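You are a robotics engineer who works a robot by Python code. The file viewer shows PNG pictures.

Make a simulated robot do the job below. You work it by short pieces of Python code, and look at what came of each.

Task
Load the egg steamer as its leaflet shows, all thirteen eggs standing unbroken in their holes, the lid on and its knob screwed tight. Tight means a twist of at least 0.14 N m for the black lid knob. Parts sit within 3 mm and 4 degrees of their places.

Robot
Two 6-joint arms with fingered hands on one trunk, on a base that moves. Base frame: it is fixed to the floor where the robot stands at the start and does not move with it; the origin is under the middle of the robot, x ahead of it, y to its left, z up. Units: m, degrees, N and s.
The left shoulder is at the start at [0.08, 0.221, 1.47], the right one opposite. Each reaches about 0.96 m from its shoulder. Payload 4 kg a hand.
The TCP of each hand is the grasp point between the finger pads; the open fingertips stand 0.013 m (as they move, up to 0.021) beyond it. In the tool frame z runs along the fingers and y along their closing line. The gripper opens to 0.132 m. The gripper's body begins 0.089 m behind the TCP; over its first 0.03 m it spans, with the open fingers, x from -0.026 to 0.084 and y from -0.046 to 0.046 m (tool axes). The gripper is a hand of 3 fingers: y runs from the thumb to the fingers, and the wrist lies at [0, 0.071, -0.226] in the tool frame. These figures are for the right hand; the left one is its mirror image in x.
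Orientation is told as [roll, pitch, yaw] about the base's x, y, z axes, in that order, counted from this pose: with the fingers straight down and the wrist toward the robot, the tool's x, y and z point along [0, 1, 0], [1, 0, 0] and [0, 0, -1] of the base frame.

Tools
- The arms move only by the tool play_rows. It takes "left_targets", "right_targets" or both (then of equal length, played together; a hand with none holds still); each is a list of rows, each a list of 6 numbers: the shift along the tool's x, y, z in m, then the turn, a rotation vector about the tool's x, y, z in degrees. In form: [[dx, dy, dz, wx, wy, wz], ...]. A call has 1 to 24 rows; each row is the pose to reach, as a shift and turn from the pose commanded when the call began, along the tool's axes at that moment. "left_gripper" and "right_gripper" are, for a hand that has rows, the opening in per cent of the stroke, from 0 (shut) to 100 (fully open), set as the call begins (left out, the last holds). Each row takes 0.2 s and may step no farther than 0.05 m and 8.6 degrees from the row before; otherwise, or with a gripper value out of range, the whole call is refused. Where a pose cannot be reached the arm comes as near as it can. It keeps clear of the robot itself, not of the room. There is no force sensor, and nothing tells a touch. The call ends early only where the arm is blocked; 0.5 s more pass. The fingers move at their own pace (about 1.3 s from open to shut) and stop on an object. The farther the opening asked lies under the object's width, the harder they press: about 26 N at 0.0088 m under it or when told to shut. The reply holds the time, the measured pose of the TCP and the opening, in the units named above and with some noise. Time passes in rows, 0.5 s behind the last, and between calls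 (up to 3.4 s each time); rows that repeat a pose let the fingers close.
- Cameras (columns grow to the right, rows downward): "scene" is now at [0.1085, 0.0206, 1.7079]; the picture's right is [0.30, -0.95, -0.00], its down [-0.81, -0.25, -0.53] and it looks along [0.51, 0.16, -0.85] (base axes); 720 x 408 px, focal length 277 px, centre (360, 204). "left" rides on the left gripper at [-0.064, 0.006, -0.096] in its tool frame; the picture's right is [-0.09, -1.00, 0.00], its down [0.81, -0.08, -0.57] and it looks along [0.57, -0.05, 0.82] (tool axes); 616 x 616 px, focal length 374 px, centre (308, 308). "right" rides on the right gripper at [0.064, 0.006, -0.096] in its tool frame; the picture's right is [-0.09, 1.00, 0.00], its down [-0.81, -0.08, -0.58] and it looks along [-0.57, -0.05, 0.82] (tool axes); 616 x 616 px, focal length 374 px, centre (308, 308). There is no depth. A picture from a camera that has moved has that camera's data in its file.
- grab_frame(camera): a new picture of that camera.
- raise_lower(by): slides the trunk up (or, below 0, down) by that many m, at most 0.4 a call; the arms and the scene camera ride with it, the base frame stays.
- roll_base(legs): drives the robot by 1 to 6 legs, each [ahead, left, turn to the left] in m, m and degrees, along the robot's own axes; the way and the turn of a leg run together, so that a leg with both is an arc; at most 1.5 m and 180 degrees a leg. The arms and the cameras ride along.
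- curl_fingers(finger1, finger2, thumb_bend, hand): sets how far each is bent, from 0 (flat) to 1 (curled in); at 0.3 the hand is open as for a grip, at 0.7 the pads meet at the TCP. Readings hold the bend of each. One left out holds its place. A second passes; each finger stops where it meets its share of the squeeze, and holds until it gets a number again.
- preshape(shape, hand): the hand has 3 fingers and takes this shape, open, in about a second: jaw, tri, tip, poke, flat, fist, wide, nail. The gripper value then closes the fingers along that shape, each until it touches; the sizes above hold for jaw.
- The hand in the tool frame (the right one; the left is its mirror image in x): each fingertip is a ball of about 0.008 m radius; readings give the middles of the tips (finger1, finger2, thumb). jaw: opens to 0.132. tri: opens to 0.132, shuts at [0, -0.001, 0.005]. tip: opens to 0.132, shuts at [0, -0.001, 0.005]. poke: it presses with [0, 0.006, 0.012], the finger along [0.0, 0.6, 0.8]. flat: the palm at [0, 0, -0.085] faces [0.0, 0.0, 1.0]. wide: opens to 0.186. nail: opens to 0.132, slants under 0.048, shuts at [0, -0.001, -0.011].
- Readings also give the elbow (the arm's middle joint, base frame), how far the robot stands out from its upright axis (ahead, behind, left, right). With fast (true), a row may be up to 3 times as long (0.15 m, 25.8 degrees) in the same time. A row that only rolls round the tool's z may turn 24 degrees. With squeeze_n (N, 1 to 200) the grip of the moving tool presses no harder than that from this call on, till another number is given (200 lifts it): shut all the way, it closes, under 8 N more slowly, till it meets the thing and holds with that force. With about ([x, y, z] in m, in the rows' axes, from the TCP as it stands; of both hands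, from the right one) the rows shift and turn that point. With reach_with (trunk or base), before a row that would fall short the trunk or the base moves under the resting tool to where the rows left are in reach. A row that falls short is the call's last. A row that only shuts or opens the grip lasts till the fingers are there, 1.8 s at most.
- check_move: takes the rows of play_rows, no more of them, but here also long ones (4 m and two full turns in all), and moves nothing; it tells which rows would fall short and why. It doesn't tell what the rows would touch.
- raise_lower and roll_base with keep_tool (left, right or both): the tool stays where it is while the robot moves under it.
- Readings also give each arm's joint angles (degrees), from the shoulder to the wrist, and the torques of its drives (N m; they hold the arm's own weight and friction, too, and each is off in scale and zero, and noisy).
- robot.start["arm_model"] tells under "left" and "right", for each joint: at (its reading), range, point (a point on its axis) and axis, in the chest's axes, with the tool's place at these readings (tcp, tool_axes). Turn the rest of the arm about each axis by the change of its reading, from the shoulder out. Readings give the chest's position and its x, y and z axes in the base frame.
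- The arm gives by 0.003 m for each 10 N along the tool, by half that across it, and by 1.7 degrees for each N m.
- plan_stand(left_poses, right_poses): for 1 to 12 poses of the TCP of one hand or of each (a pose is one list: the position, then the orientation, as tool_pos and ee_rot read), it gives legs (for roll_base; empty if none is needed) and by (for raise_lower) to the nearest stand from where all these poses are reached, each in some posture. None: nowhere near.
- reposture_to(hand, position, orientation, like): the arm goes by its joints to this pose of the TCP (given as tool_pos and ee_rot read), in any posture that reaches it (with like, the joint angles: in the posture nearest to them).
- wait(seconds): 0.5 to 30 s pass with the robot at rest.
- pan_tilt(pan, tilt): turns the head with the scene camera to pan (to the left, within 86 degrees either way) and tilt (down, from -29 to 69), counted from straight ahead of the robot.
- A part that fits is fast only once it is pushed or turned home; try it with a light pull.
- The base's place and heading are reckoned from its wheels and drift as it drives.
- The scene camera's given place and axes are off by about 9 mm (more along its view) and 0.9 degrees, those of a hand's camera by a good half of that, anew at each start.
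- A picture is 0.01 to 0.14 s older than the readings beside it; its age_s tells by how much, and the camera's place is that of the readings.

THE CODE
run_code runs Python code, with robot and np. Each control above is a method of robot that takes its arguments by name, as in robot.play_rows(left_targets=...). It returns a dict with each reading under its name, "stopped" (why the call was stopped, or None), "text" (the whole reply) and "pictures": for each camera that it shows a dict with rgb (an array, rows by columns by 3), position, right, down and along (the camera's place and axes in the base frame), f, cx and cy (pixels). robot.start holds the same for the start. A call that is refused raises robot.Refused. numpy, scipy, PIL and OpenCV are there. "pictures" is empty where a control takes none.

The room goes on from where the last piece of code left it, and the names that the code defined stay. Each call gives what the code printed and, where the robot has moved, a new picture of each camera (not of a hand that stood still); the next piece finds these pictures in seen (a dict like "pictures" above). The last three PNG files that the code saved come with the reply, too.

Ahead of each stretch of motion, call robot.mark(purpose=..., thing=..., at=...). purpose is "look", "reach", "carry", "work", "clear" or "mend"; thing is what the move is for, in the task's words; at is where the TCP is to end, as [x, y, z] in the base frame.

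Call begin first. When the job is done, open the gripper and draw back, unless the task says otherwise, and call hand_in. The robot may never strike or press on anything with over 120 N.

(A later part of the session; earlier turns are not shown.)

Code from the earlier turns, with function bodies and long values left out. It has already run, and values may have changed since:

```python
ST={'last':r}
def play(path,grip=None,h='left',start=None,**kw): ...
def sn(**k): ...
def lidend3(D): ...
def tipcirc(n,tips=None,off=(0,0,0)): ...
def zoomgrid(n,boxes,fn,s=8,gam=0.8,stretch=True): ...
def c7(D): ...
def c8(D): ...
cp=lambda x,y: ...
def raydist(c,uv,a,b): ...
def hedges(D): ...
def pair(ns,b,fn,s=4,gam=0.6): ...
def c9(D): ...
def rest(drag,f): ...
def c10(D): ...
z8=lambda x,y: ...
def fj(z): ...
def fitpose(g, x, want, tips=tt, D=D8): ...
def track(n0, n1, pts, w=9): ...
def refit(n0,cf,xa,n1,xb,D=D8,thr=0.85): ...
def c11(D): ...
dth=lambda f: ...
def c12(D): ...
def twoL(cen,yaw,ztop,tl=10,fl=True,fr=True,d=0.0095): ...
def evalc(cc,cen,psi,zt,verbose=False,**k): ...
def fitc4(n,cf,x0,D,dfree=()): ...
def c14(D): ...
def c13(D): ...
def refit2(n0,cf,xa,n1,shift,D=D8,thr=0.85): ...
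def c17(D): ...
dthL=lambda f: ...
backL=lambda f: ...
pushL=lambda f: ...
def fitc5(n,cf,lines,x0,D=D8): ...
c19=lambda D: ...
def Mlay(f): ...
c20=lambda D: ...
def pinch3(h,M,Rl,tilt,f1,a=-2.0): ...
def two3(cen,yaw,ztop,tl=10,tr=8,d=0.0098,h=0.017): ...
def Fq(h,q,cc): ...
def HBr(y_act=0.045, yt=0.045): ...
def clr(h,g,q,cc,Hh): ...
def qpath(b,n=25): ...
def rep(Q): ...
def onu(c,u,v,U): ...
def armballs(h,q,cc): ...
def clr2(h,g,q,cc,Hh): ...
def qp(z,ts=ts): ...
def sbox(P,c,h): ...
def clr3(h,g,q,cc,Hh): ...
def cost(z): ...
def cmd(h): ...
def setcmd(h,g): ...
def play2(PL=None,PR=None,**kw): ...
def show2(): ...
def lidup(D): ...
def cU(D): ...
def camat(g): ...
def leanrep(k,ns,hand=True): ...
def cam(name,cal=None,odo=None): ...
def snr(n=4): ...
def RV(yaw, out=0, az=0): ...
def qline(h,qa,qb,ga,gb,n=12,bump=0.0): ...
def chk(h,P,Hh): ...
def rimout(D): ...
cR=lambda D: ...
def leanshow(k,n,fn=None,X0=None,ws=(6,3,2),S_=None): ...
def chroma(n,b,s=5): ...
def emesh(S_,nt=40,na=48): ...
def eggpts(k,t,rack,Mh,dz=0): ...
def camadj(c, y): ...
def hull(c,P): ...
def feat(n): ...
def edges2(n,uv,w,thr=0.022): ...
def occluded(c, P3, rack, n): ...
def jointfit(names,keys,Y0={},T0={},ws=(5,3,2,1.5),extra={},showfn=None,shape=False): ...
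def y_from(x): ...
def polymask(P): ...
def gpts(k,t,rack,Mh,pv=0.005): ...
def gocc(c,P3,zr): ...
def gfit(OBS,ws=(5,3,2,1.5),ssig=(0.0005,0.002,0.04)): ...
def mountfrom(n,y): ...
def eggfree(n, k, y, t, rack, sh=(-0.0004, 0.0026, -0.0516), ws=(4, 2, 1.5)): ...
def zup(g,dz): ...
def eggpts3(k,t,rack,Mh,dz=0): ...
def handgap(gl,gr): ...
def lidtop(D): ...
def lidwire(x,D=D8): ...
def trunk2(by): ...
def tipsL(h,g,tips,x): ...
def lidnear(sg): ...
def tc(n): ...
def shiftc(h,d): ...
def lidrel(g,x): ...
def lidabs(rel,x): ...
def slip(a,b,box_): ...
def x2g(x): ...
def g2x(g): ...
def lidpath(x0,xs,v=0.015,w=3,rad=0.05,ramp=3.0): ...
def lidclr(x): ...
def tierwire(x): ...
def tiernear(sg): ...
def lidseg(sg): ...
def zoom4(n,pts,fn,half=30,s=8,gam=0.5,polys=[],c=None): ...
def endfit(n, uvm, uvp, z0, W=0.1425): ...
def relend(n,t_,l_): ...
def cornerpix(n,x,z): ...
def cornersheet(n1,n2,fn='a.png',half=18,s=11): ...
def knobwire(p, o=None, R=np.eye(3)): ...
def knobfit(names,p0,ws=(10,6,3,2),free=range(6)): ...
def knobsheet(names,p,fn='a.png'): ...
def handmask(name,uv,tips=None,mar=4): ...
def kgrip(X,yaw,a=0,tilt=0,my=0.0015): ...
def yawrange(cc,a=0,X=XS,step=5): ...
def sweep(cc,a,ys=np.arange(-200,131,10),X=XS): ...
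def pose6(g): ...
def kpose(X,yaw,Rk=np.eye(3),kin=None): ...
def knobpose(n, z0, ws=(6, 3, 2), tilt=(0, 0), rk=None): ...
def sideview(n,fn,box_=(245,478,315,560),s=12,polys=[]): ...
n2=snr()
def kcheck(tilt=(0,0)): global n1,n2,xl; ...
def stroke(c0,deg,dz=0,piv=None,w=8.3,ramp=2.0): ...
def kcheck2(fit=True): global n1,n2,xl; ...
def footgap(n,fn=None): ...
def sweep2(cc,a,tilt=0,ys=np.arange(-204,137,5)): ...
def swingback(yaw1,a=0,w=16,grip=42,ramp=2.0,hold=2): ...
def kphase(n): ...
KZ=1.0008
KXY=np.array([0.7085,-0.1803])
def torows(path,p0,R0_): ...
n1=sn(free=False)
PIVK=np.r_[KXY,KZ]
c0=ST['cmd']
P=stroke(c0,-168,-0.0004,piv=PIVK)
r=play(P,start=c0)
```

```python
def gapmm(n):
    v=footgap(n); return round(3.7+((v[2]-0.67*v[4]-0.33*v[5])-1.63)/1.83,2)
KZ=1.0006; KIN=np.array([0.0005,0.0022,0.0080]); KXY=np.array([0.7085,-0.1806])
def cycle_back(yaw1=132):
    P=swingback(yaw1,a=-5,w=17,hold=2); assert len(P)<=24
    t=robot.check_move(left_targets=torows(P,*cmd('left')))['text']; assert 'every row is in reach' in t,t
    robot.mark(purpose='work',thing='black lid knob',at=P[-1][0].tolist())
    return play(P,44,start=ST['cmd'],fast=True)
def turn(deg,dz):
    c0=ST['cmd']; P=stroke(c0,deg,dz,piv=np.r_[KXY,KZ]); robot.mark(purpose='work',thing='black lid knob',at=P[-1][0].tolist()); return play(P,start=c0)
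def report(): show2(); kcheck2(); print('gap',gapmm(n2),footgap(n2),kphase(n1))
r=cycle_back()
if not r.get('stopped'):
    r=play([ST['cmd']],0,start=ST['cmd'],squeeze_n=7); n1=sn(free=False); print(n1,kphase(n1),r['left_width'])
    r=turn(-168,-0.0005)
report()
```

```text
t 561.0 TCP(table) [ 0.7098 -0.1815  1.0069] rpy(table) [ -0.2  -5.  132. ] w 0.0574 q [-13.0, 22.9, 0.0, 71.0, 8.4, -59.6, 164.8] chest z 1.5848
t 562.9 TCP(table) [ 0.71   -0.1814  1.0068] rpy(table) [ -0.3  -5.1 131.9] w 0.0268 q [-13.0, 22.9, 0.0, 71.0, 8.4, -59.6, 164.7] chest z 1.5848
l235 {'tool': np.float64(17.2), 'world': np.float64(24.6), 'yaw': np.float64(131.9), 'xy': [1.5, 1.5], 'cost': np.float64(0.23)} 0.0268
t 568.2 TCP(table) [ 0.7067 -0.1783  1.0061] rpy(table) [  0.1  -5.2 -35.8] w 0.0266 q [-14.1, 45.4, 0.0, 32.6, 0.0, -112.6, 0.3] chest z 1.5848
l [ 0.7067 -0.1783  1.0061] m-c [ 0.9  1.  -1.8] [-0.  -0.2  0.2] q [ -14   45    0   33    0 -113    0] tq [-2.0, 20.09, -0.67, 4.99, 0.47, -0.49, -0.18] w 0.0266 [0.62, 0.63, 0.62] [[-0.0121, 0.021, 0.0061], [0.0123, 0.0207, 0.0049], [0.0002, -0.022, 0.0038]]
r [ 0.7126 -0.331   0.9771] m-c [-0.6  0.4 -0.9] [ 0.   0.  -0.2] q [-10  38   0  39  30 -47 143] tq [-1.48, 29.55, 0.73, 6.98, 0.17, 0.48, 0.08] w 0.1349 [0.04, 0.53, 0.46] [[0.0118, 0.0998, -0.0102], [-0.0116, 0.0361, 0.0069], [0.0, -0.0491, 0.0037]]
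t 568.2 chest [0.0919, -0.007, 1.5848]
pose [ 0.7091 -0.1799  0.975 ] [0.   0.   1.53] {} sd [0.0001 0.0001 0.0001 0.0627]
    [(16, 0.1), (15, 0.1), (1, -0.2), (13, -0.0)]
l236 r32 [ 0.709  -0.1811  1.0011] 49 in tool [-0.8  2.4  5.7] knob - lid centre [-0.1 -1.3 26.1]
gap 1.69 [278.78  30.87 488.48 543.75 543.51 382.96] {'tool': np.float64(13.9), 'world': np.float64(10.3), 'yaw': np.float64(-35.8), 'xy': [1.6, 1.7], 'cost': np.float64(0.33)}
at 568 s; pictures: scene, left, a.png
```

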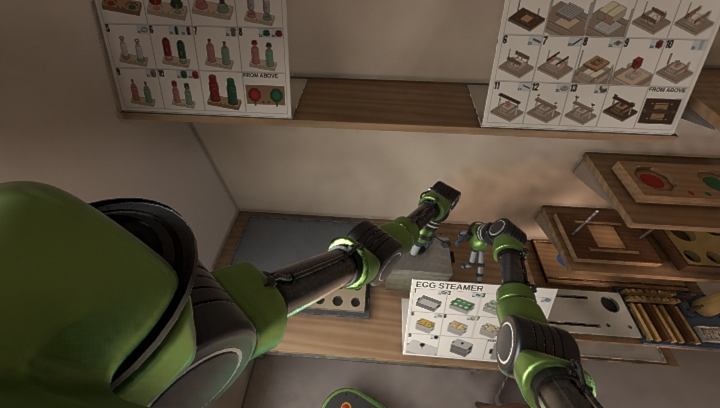

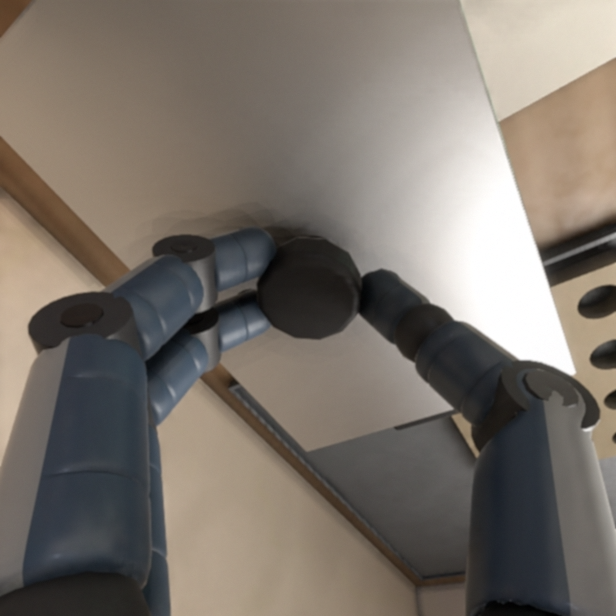

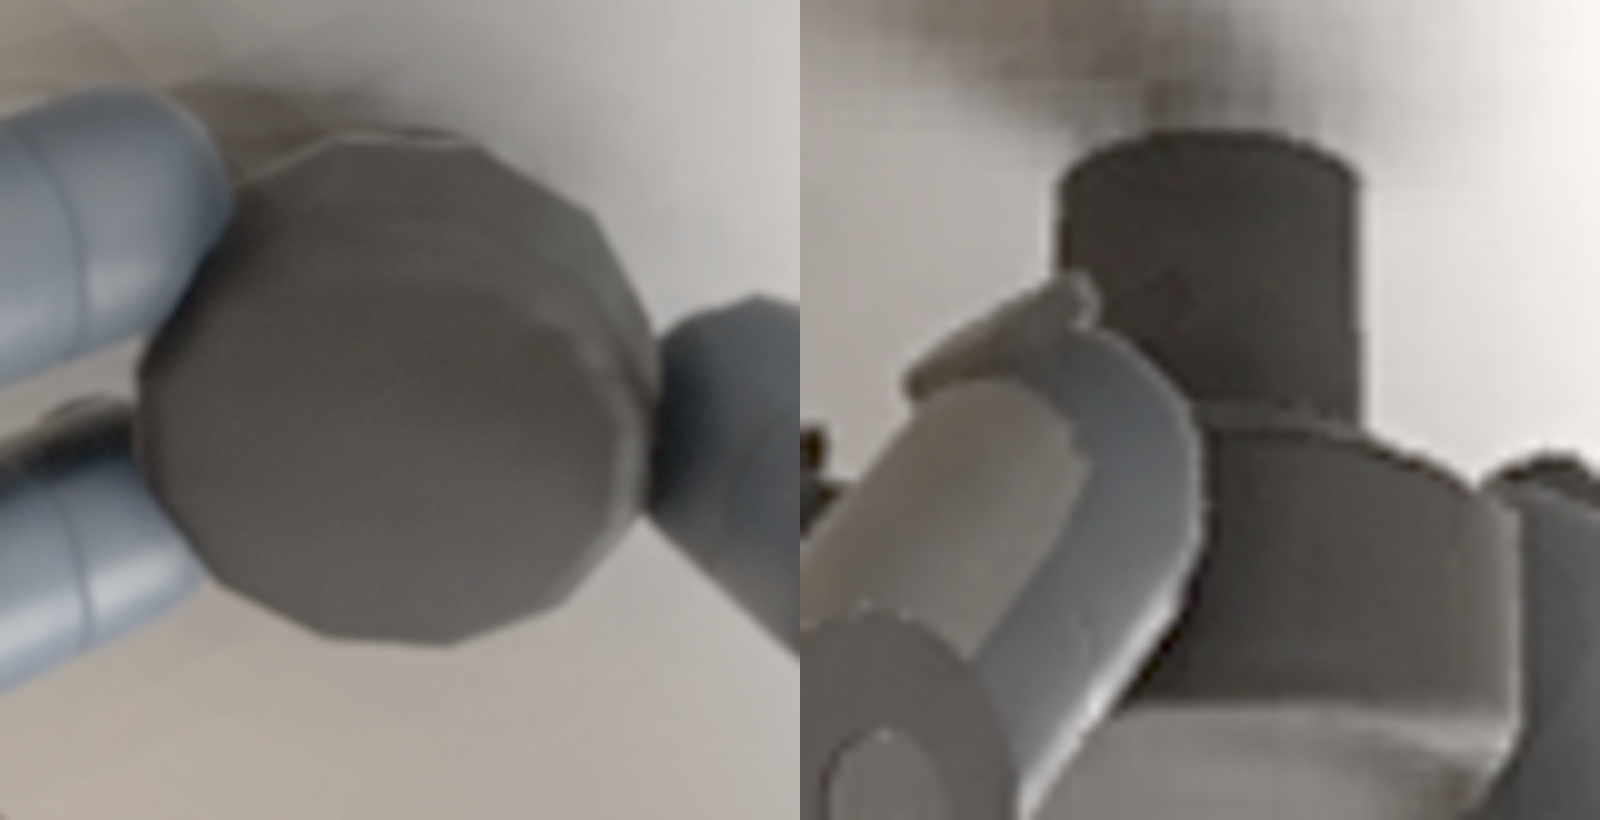

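```python
r=turn(-168,-0.0004); report()
```

```text
t 573.4 TCP(table) [ 0.7103 -0.1801  1.0065] rpy(table) [ -0.1  -5.1 156.1] w 0.0259 q [-15.2, 23.1, 0.0, 70.7, -8.9, -59.7, -164.6] chest z 1.5848
l [ 0.7103 -0.1801  1.0065] m-c [-1.   1.2 -1. ] [0.1 0.1 0.1] q [ -15   23    0   71   -9  -60 -165] tq [-1.05, 16.74, -0.43, 6.72, 0.04, 0.46, -0.04] w 0.0259 [0.62, 0.62, 0.62] [[-0.0121, 0.021, 0.0061], [0.0123, 0.0207, 0.0049], [0.0002, -0.022, 0.0038]]
r [ 0.7127 -0.3311  0.9772] m-c [-0.5  0.3 -0.8] [ 0.   0.  -0.2] q [-10  39   0  39  30 -47 143] tq [-1.44, 29.09, 0.89, 7.06, 0.1, 0.38, 0.1] w 0.1349 [0.04, 0.53, 0.46] [[0.0118, 0.0998, -0.0102], [-0.0116, 0.0361, 0.0069], [0.0, -0.0491, 0.0037]]
t 573.4 chest [0.0912, -0.0069, 1.5848]
pose [ 0.708  -0.1787  0.9755] [0.   0.   1.38] {} sd [0.0001 0.0003 0.0002 0.1046]
    [(14, -0.1), (14, 0.0), (17, 0.0), 0]
l237 r33 [ 0.7077 -0.178   1.0004] 43 in tool [-0.5  2.3  7. ] knob - lid centre [-0.4  0.8 25. ]
gap 1.06 [276.26  30.73 488.63 544.14 544.31 385.31] {'tool': np.float64(12.1), 'world': np.float64(24.1), 'yaw': np.float64(156.2), 'xy': [0.8, 1.6], 'cost': np.float64(0.32)}
at 573 s; pictures: scene, left, a.png
```

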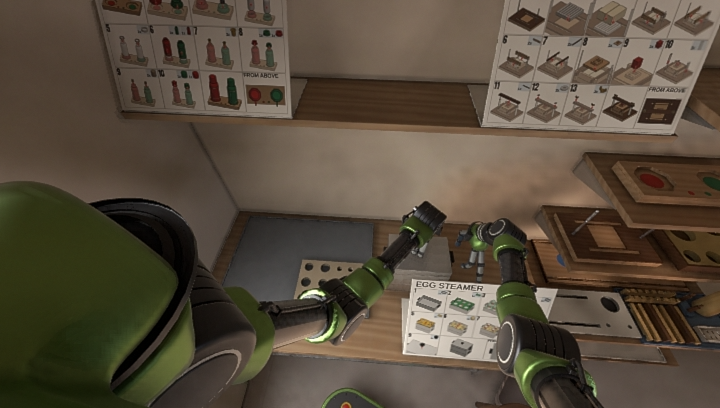

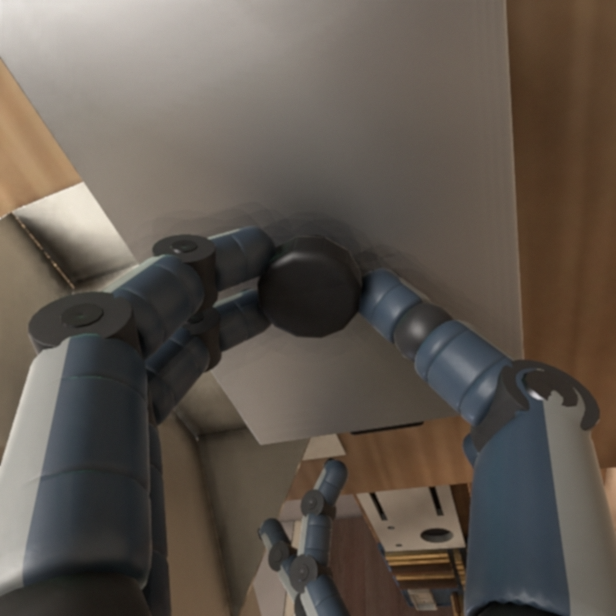

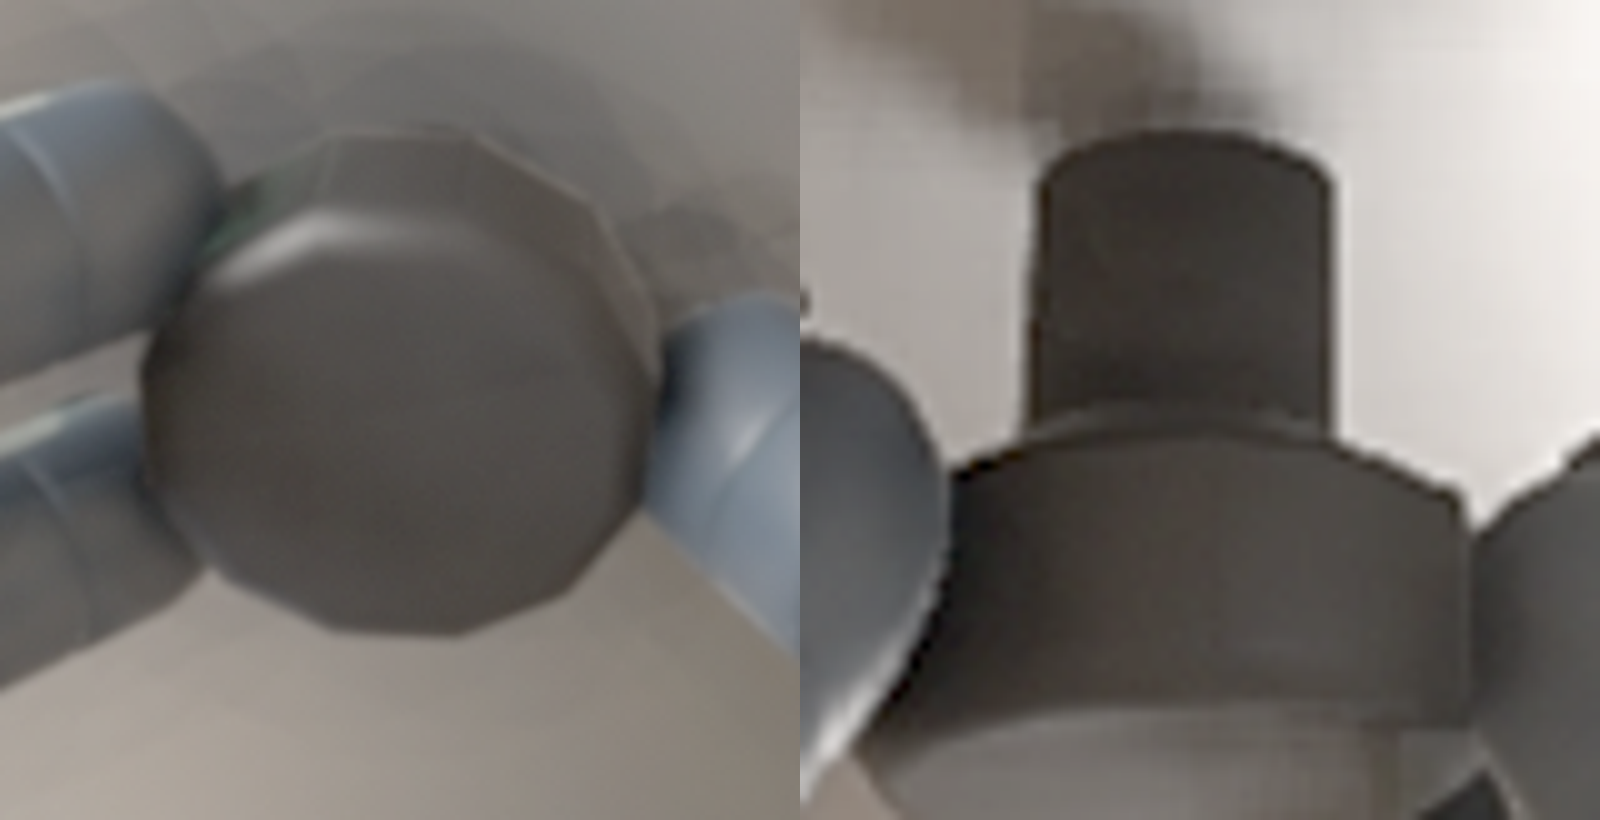

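```python
KZ=1.0002; KIN=np.array([0.0005,0.0020,0.0080]); KXY=np.array([0.7085,-0.1803])
r=cycle_back()
if not r.get('stopped'):
    r=play([ST['cmd']],0,start=ST['cmd'],squeeze_n=7); n1=sn(free=False); print(n1,kphase(n1),r['left_width'])
    r=turn(-168,-0.0005)
report()
```

```text
t 579.8 TCP(table) [ 0.7099 -0.1804  1.0066] rpy(table) [  0.1  -5.2 132. ] w 0.0576 q [-12.9, 23.1, 0.0, 70.9, 8.6, -59.9, 164.8] chest z 1.5848
t 581.7 TCP(table) [ 0.7104 -0.1807  1.0065] rpy(table) [  0.   -5.2 132. ] w 0.0254 q [-12.9, 23.1, 0.0, 70.8, 8.6, -59.9, 164.8] chest z 1.5849
l238 {'tool': np.float64(18.5), 'world': np.float64(23.5), 'yaw': np.float64(132.0), 'xy': [0.2, 2.6], 'cost': np.float64(0.27)} 0.0254
t 587.0 TCP(table) [ 0.7064 -0.1782  1.0062] rpy(table) [ -0.1  -5.  -35.9] w 0.0261 q [-14.0, 45.9, 0.0, 31.6, 0.0, -112.3, 0.1] chest z 1.5849
l [ 0.7064 -0.1782  1.0062] m-c [ 0.4  0.9 -1.3] [-0.1  0.1  0.1] q [ -14   46    0   32    0 -112    0] tq [-2.08, 19.63, -0.57, 4.85, 0.43, -0.19, -0.19] w 0.0261 [0.61, 0.62, 0.63] [[-0.0119, 0.0222, 0.005], [0.0129, 0.0215, 0.0048], [0.0004, -0.0202, 0.0038]]
r [ 0.7128 -0.331   0.9771] m-c [-0.4  0.4 -0.9] [ 0.   0.  -0.2] q [-10  38   0  39  30 -47 143] tq [-1.43, 29.07, 0.62, 7.09, 0.09, 0.35, 0.1] w 0.1349 [0.04, 0.53, 0.46] [[0.0118, 0.0998, -0.0102], [-0.0116, 0.0361, 0.0069], [0.0, -0.0491, 0.0037]]
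t 587.0 chest [0.0916, -0.0065, 1.5849]
pose [ 0.7094 -0.1788  0.9752] [0.   0.   1.38] {} sd [0.0001 0.0001 0.0001 0.0617]
    [(16, -0.0), (14, -0.0), (1, 0.1), (13, 0.0)]
l239 r34 [ 0.7094 -0.1799  1.0003] 51 in tool [-0.6  3.4  6.9] knob - lid centre [ 0.  -1.1 25.1]
gap 0.77 [276.32  30.83 486.72 543.68 543.42 382.92] {'tool': np.float64(16.8), 'world': np.float64(7.3), 'yaw': np.float64(-35.9), 'xy': [0.8, 2.8], 'cost': np.float64(0.18)}
at 587 s; pictures: scene, left, a.png
```

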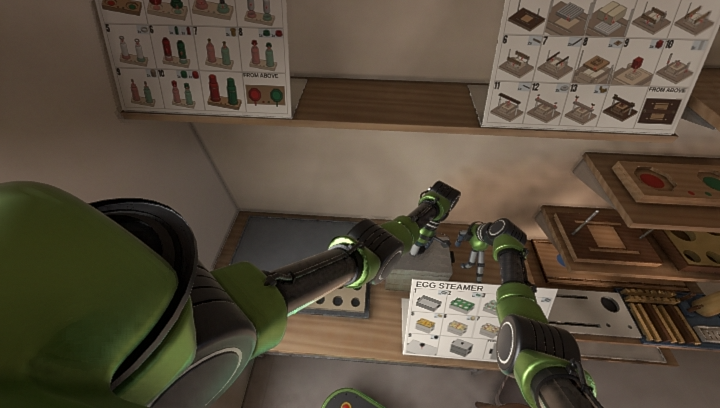

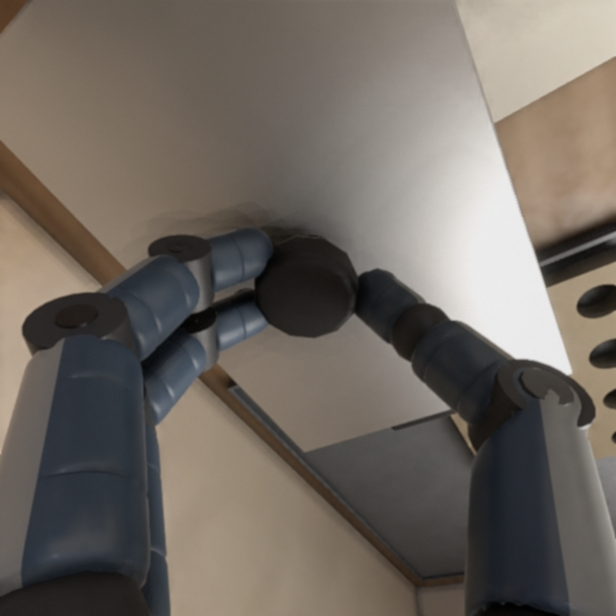

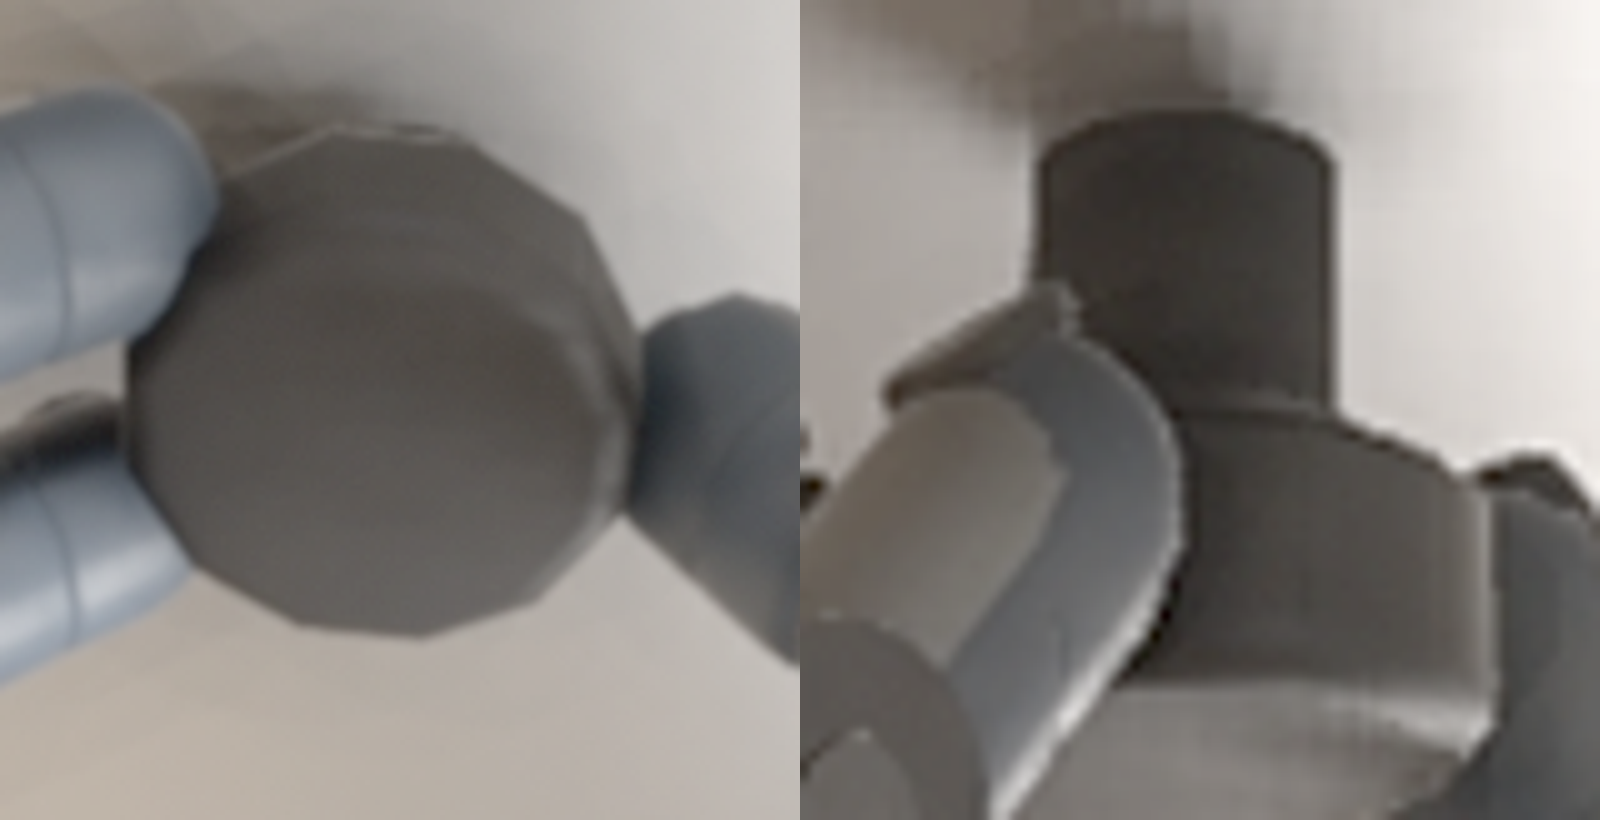

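```python
r=turn(-95,-0.0002); report()
```

```text
t 590.2 TCP(table) [ 0.7083 -0.1764  1.006 ] rpy(table) [  -0.2   -5.  -131. ] w 0.0256 q [-18.9, 31.6, 0.0, 57.1, -35.1, -88.9, -89.4] chest z 1.5849
l [ 0.7083 -0.1764  1.006 ] m-c [-1.6  1.5 -1.3] [ 0.1  0.2 -0. ] q [-19  32   0  57 -35 -89 -89] tq [-0.67, 16.57, -0.11, 5.96, -0.19, -0.46, -0.29] w 0.0256 [0.62, 0.62, 0.63] [[-0.0119, 0.0222, 0.005], [0.0129, 0.0215, 0.0048], [0.0004, -0.0202, 0.0038]]
r [ 0.7129 -0.3315  0.9769] m-c [-0.2 -0.1 -1.1] [ 0.   0.  -0.2] q [-10  38   0  39  30 -47 143] tq [-1.54, 29.2, 0.57, 6.73, 0.1, 0.37, 0.08] w 0.1349 [0.04, 0.53, 0.46] [[0.0118, 0.0998, -0.0102], [-0.0116, 0.0361, 0.0069], [0.0, -0.0491, 0.0037]]
t 590.2 chest [0.092, -0.0071, 1.5849]
pose [ 0.7072 -0.1811  0.9737] [0.   0.   1.52] {} sd [0.0001 0.0003 0.0001 0.0688]
    [(15, 0.1), (17, 0.0), (10, -0.0), 0]
l240 r35 [ 0.7064 -0.1795  0.999 ] 51 in tool [-0.3  3.3  7.6] knob - lid centre [-0.7  1.6 25.3]
gap 0.57 [279.48  30.46 487.32 544.14 543.82 385.  ] {'tool': np.float64(16.5), 'world': np.float64(2.5), 'yaw': np.float64(-131.0), 'xy': [0.6, 2.8], 'cost': np.float64(0.23)}
at 590 s; pictures: scene, left, a.png
```

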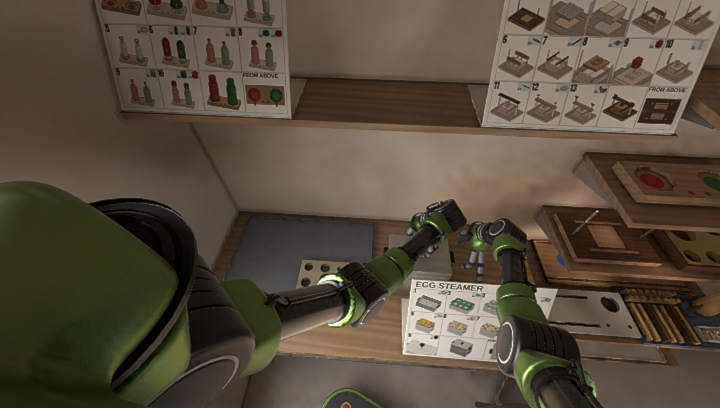

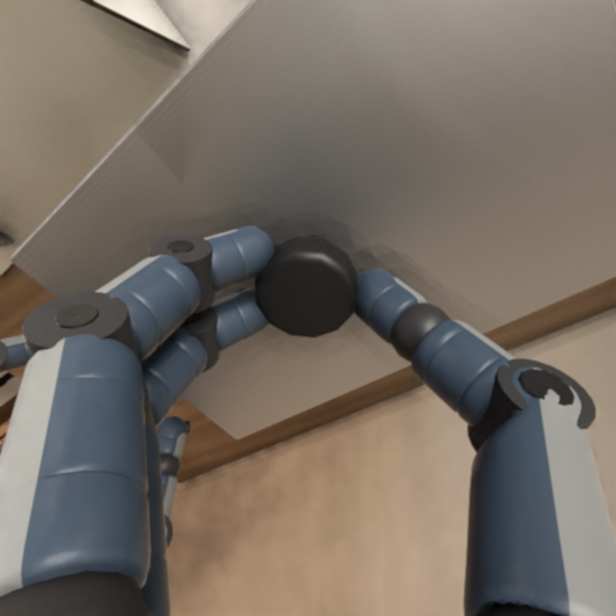

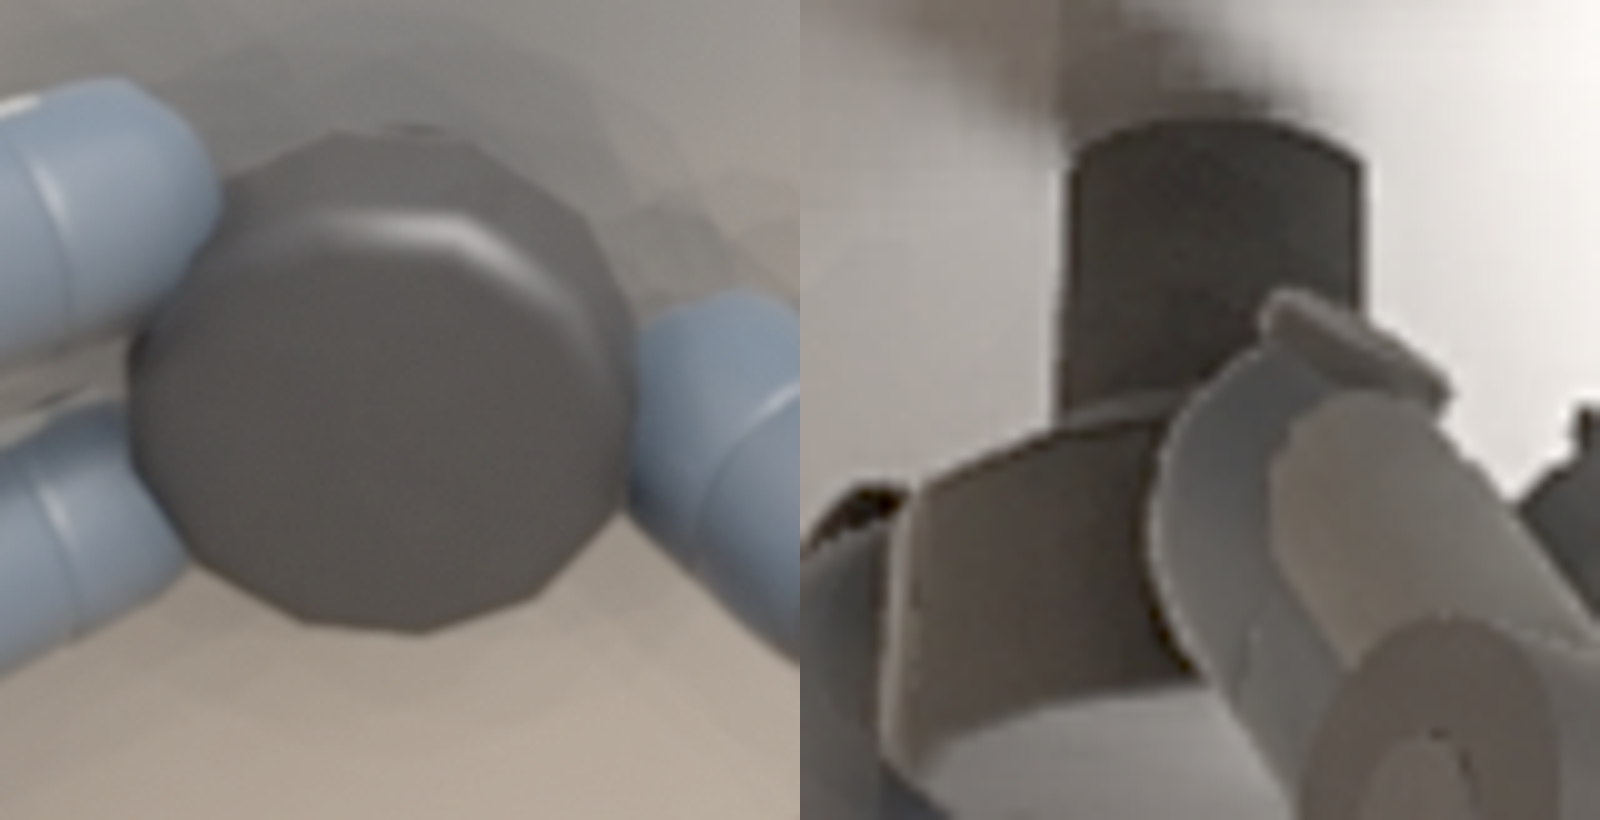

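```python
r=turn(-73,-0.0001); report()
```

```text
t 592.8 TCP(table) [ 0.7114 -0.1798  1.0078] rpy(table) [ -0.2  -5.1 156. ] w 0.0237 q [-15.1, 23.1, 0.0, 70.7, -8.9, -59.8, -164.9] chest z 1.5846
l [ 0.7114 -0.1798  1.0078] m-c [0.2 1.1 0.6] [ 0.2  0.  -0. ] q [ -15   23    0   71   -9  -60 -165] tq [1.09, 15.38, -0.46, 6.65, -0.49, 0.44, -0.26] w 0.0237 [0.62, 0.62, 0.64] [[-0.0119, 0.0222, 0.005], [0.0122, 0.0211, 0.0048], [0.0005, -0.0208, 0.0059]]
r [ 0.7124 -0.3317  0.9772] m-c [-0.8 -0.3 -0.8] [ 0.   0.  -0.2] q [-10  39   0  39  30 -47 143] tq [-1.42, 28.51, 0.64, 7.48, 0.07, 0.26, 0.1] w 0.1349 [0.04, 0.53, 0.46] [[0.0118, 0.0998, -0.0102], [-0.0116, 0.0361, 0.0069], [0.0, -0.0491, 0.0037]]
t 592.8 chest [0.0902, -0.0074, 1.5846]
pose [ 0.7068 -0.1785  0.9749] [0.   0.   1.41] {} sd [0.0001 0.0003 0.0002 0.1235]
    [(13, -0.1), (14, 0.0), (17, -0.0), 0]
l241 r36 [ 0.7066 -0.1775  0.999 ] 50 in tool [-0.   3.3  8.1] knob - lid centre [-0.3  0.9 24.1]
gap 0.1 [278.32  30.55 487.28 544.21 544.42 386.28] {'tool': np.float64(16.5), 'world': np.float64(19.5), 'yaw': np.float64(156.0), 'xy': [0.3, 2.7], 'cost': np.float64(0.36)}
at 593 s; pictures: scene, left, a.png
```

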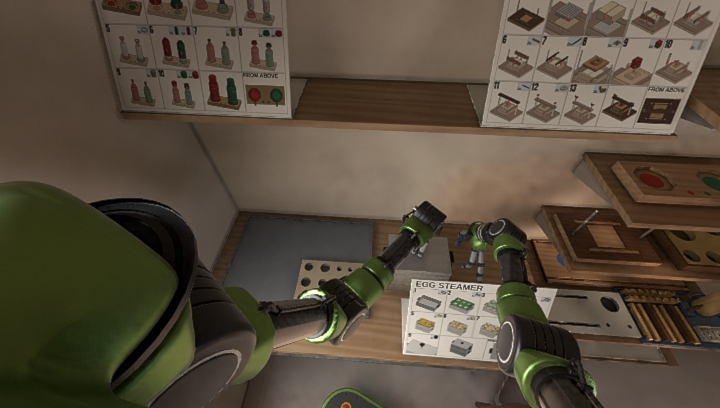

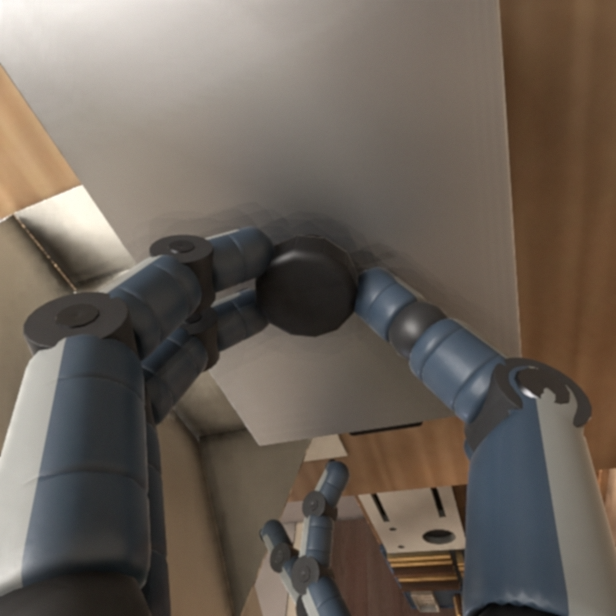

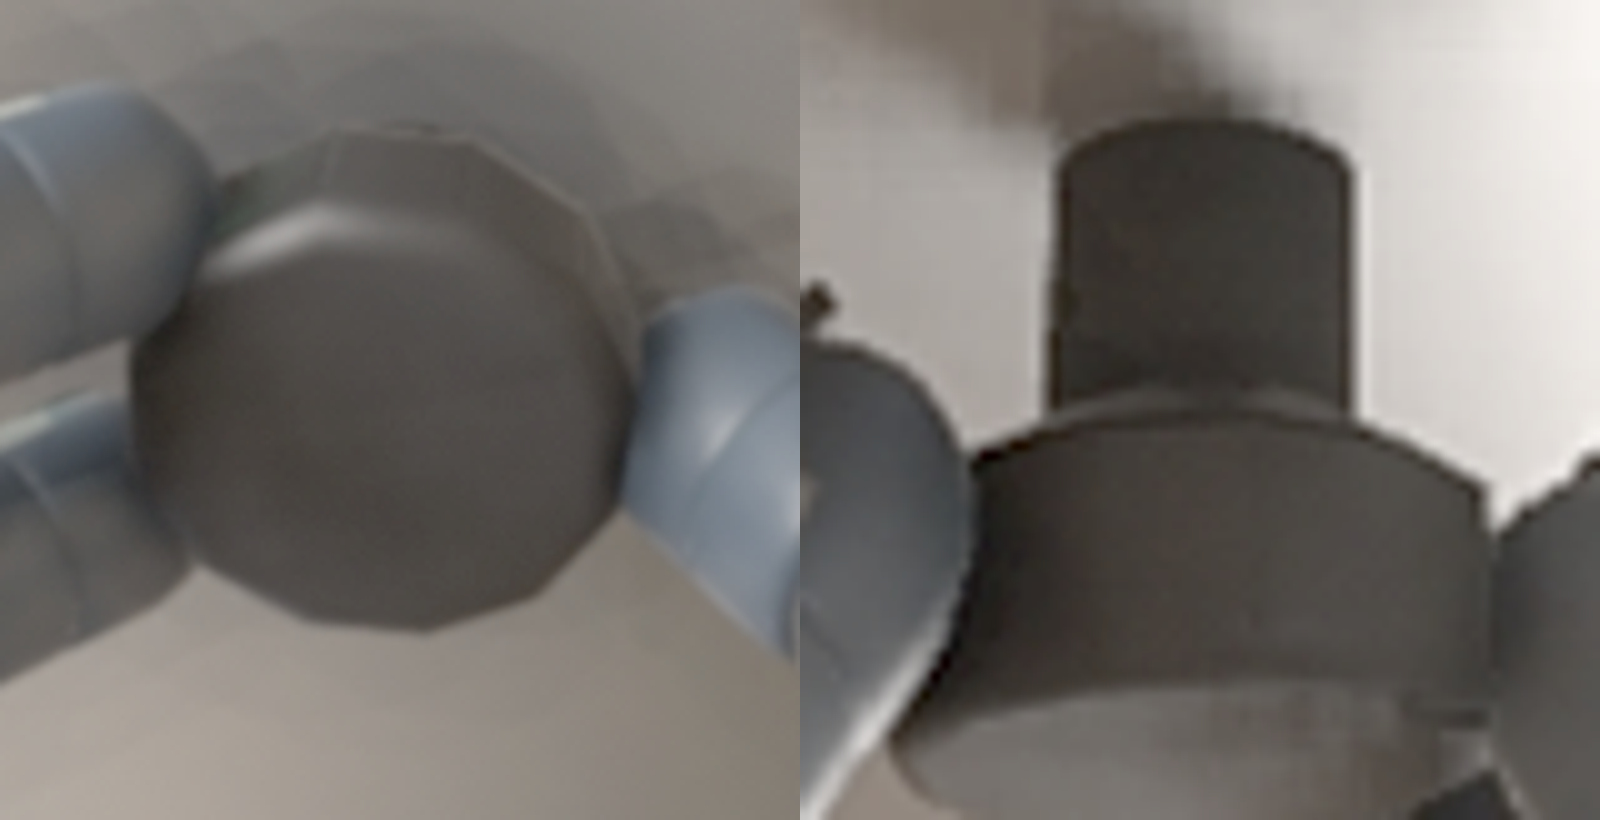

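```python
KZ=0.9994; KXY=np.array([0.7083,-0.1799])
r=cycle_back()
if not r.get('stopped'):
    r=play([ST['cmd']],0,start=ST['cmd'],squeeze_n=7); n1=sn(free=False); print(n1,kphase(n1),r['left_width'],r['left_joint torques'])
    r=turn(-75,-0.0002)
report()
```

```text
t 599.3 TCP(table) [ 0.7096 -0.1789  1.006 ] rpy(table) [  0.1  -5.1 132.1] w 0.0576 q [-12.9, 22.9, 0.0, 70.9, 8.7, -59.7, 164.7] chest z 1.5862
t 601.2 TCP(table) [ 0.7095 -0.1788  1.0059] rpy(table) [  0.1  -5.1 132. ] w 0.0266 q [-12.9, 22.9, 0.0, 70.9, 8.7, -59.7, 164.7] chest z 1.5862
l242 {'tool': np.float64(22.3), 'world': np.float64(19.7), 'yaw': np.float64(132.0), 'xy': [1.5, 1.8], 'cost': np.float64(0.32)} 0.0266 [-0.67, 16.23, -0.32, 7.24, 0.15, 0.48, -0.06]
t 604.1 TCP(table) [ 0.707  -0.1809  1.0041] rpy(table) [-0.2 -5.  57.1] w 0.0275 q [-9.2, 31.7, 0.0, 56.8, 34.9, -89.5, 87.4] chest z 1.5847
l [ 0.707  -0.1809  1.0041] m-c [-0.2  1.5 -2.9] [-0.1 -0.2  0.1] q [ -9  32   0  57  35 -90  87] tq [-0.96, 17.92, -0.4, 5.87, 0.61, -0.39, 0.02] w 0.0275 [0.62, 0.62, 0.61] [[-0.012, 0.0212, 0.0042], [0.0119, 0.0215, 0.004], [0.0003, -0.0223, 0.0042]]
r [ 0.713  -0.3312  0.977 ] m-c [-0.2  0.2 -1. ] [ 0.   0.  -0.2] q [-10  38   0  39  30 -47 143] tq [-1.4, 28.41, 0.63, 6.84, 0.11, 0.38, 0.12] w 0.1349 [0.04, 0.53, 0.46] [[0.0118, 0.0998, -0.0102], [-0.0116, 0.0361, 0.0069], [0.0, -0.0491, 0.0037]]
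t 604.1 chest [0.091, -0.0073, 1.5847]
pose [ 0.7078 -0.1774  0.9737] [0.   0.   1.84] {} sd [0.0001 0.0003 0.0002 0.1226]
    [(14, -0.0), (10, 0.0), 0, (6, -0.0)]
l243 r37 [ 0.7075 -0.1782  0.9988] 50 in tool [-0.4  2.2  6.6] knob - lid centre [-0.2 -0.7 25. ]
gap -0.23 [278.57  30.53 486.1  543.94 544.35 384.67] {'tool': np.float64(20.0), 'world': np.float64(7.1), 'yaw': np.float64(57.1), 'xy': [1.4, 1.7], 'cost': np.float64(0.21)}
at 604 s; pictures: scene, left, a.png
```

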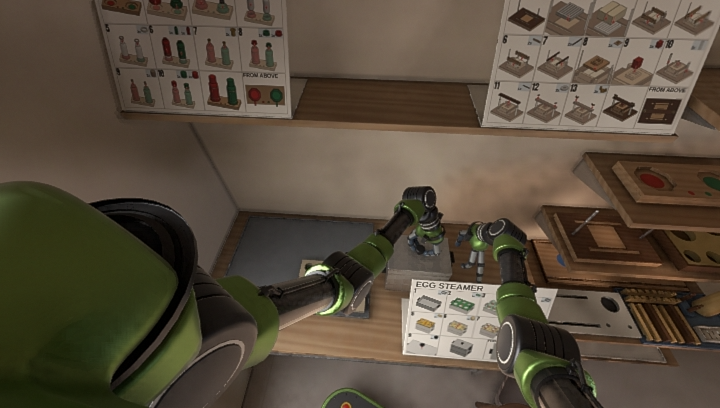

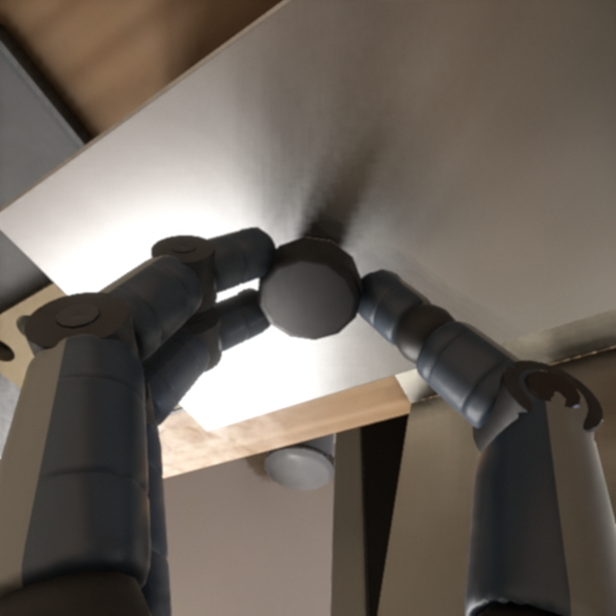

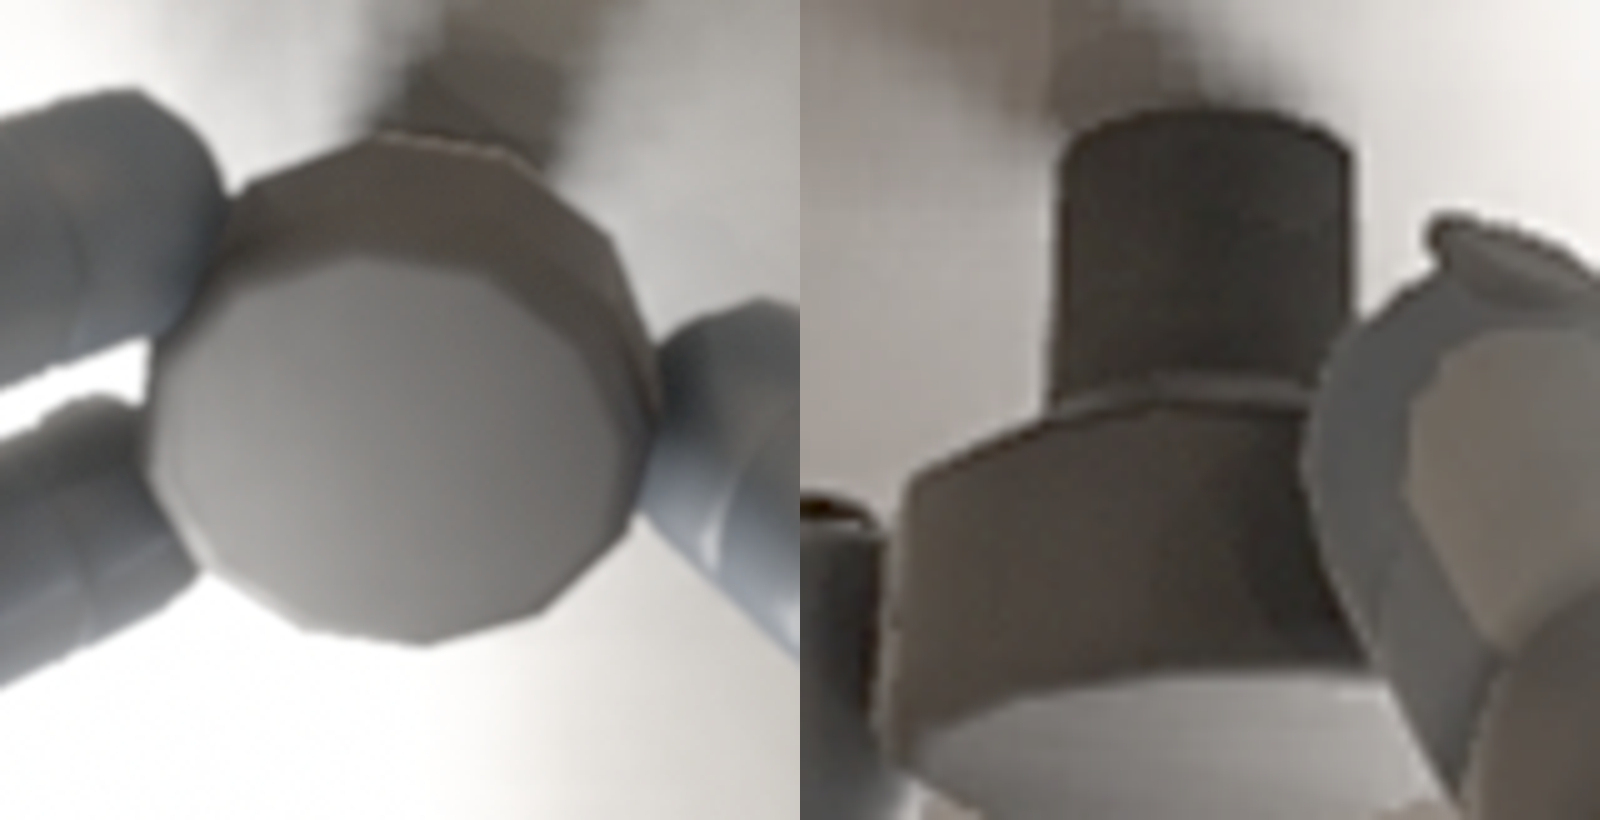

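```python
r=turn(-62,-0.0006); report()
```

```text
t 606.7 TCP(table) [ 0.707  -0.1782  1.004 ] rpy(table) [-0.3 -5.  -4.9] w 0.0279 q [-11.7, 43.0, 0.0, 36.7, 17.1, -110.2, 30.1] chest z 1.5847
l [ 0.707  -0.1782  1.004 ] m-c [ 1.4  2.  -2.4] [-0.3  0.   0.1] q [ -12   43    0   37   17 -110   30] tq [-1.69, 19.54, -0.4, 5.11, 0.45, -0.49, -0.15] w 0.0279 [0.62, 0.62, 0.61] [[-0.012, 0.0212, 0.0042], [0.0119, 0.0215, 0.004], [0.0003, -0.0212, 0.0033]]
r [ 0.7129 -0.3309  0.9771] m-c [-0.3  0.4 -0.9] [ 0.   0.  -0.2] q [-10  38   0  39  30 -47 143] tq [-1.43, 28.45, 0.63, 6.6, 0.14, 0.37, 0.1] w 0.1349 [0.04, 0.53, 0.46] [[0.0118, 0.0998, -0.0102], [-0.0116, 0.0361, 0.0069], [0.0, -0.0491, 0.0037]]
t 606.7 chest [0.0908, -0.0071, 1.5847]
pose [ 0.7088 -0.1777  0.9745] [0.   0.   1.06] {} sd [0.0002 0.0003 0.0002 0.1568]
    [(14, 0.1), (10, 0.1), 0, (24, -0.0)]
l244 r38 [ 0.7087 -0.1783  0.9984] 52 in tool [-0.1  2.2  6.6] knob - lid centre [-0.2 -0.7 23.9]
gap -0.0 [278.93  30.94 485.6  543.94 543.24 384.16] {'tool': np.float64(19.2), 'world': np.float64(5.9), 'yaw': np.float64(-4.9), 'xy': [1.7, 1.6], 'cost': np.float64(0.47)}
at 607 s; pictures: scene, left, a.png
```

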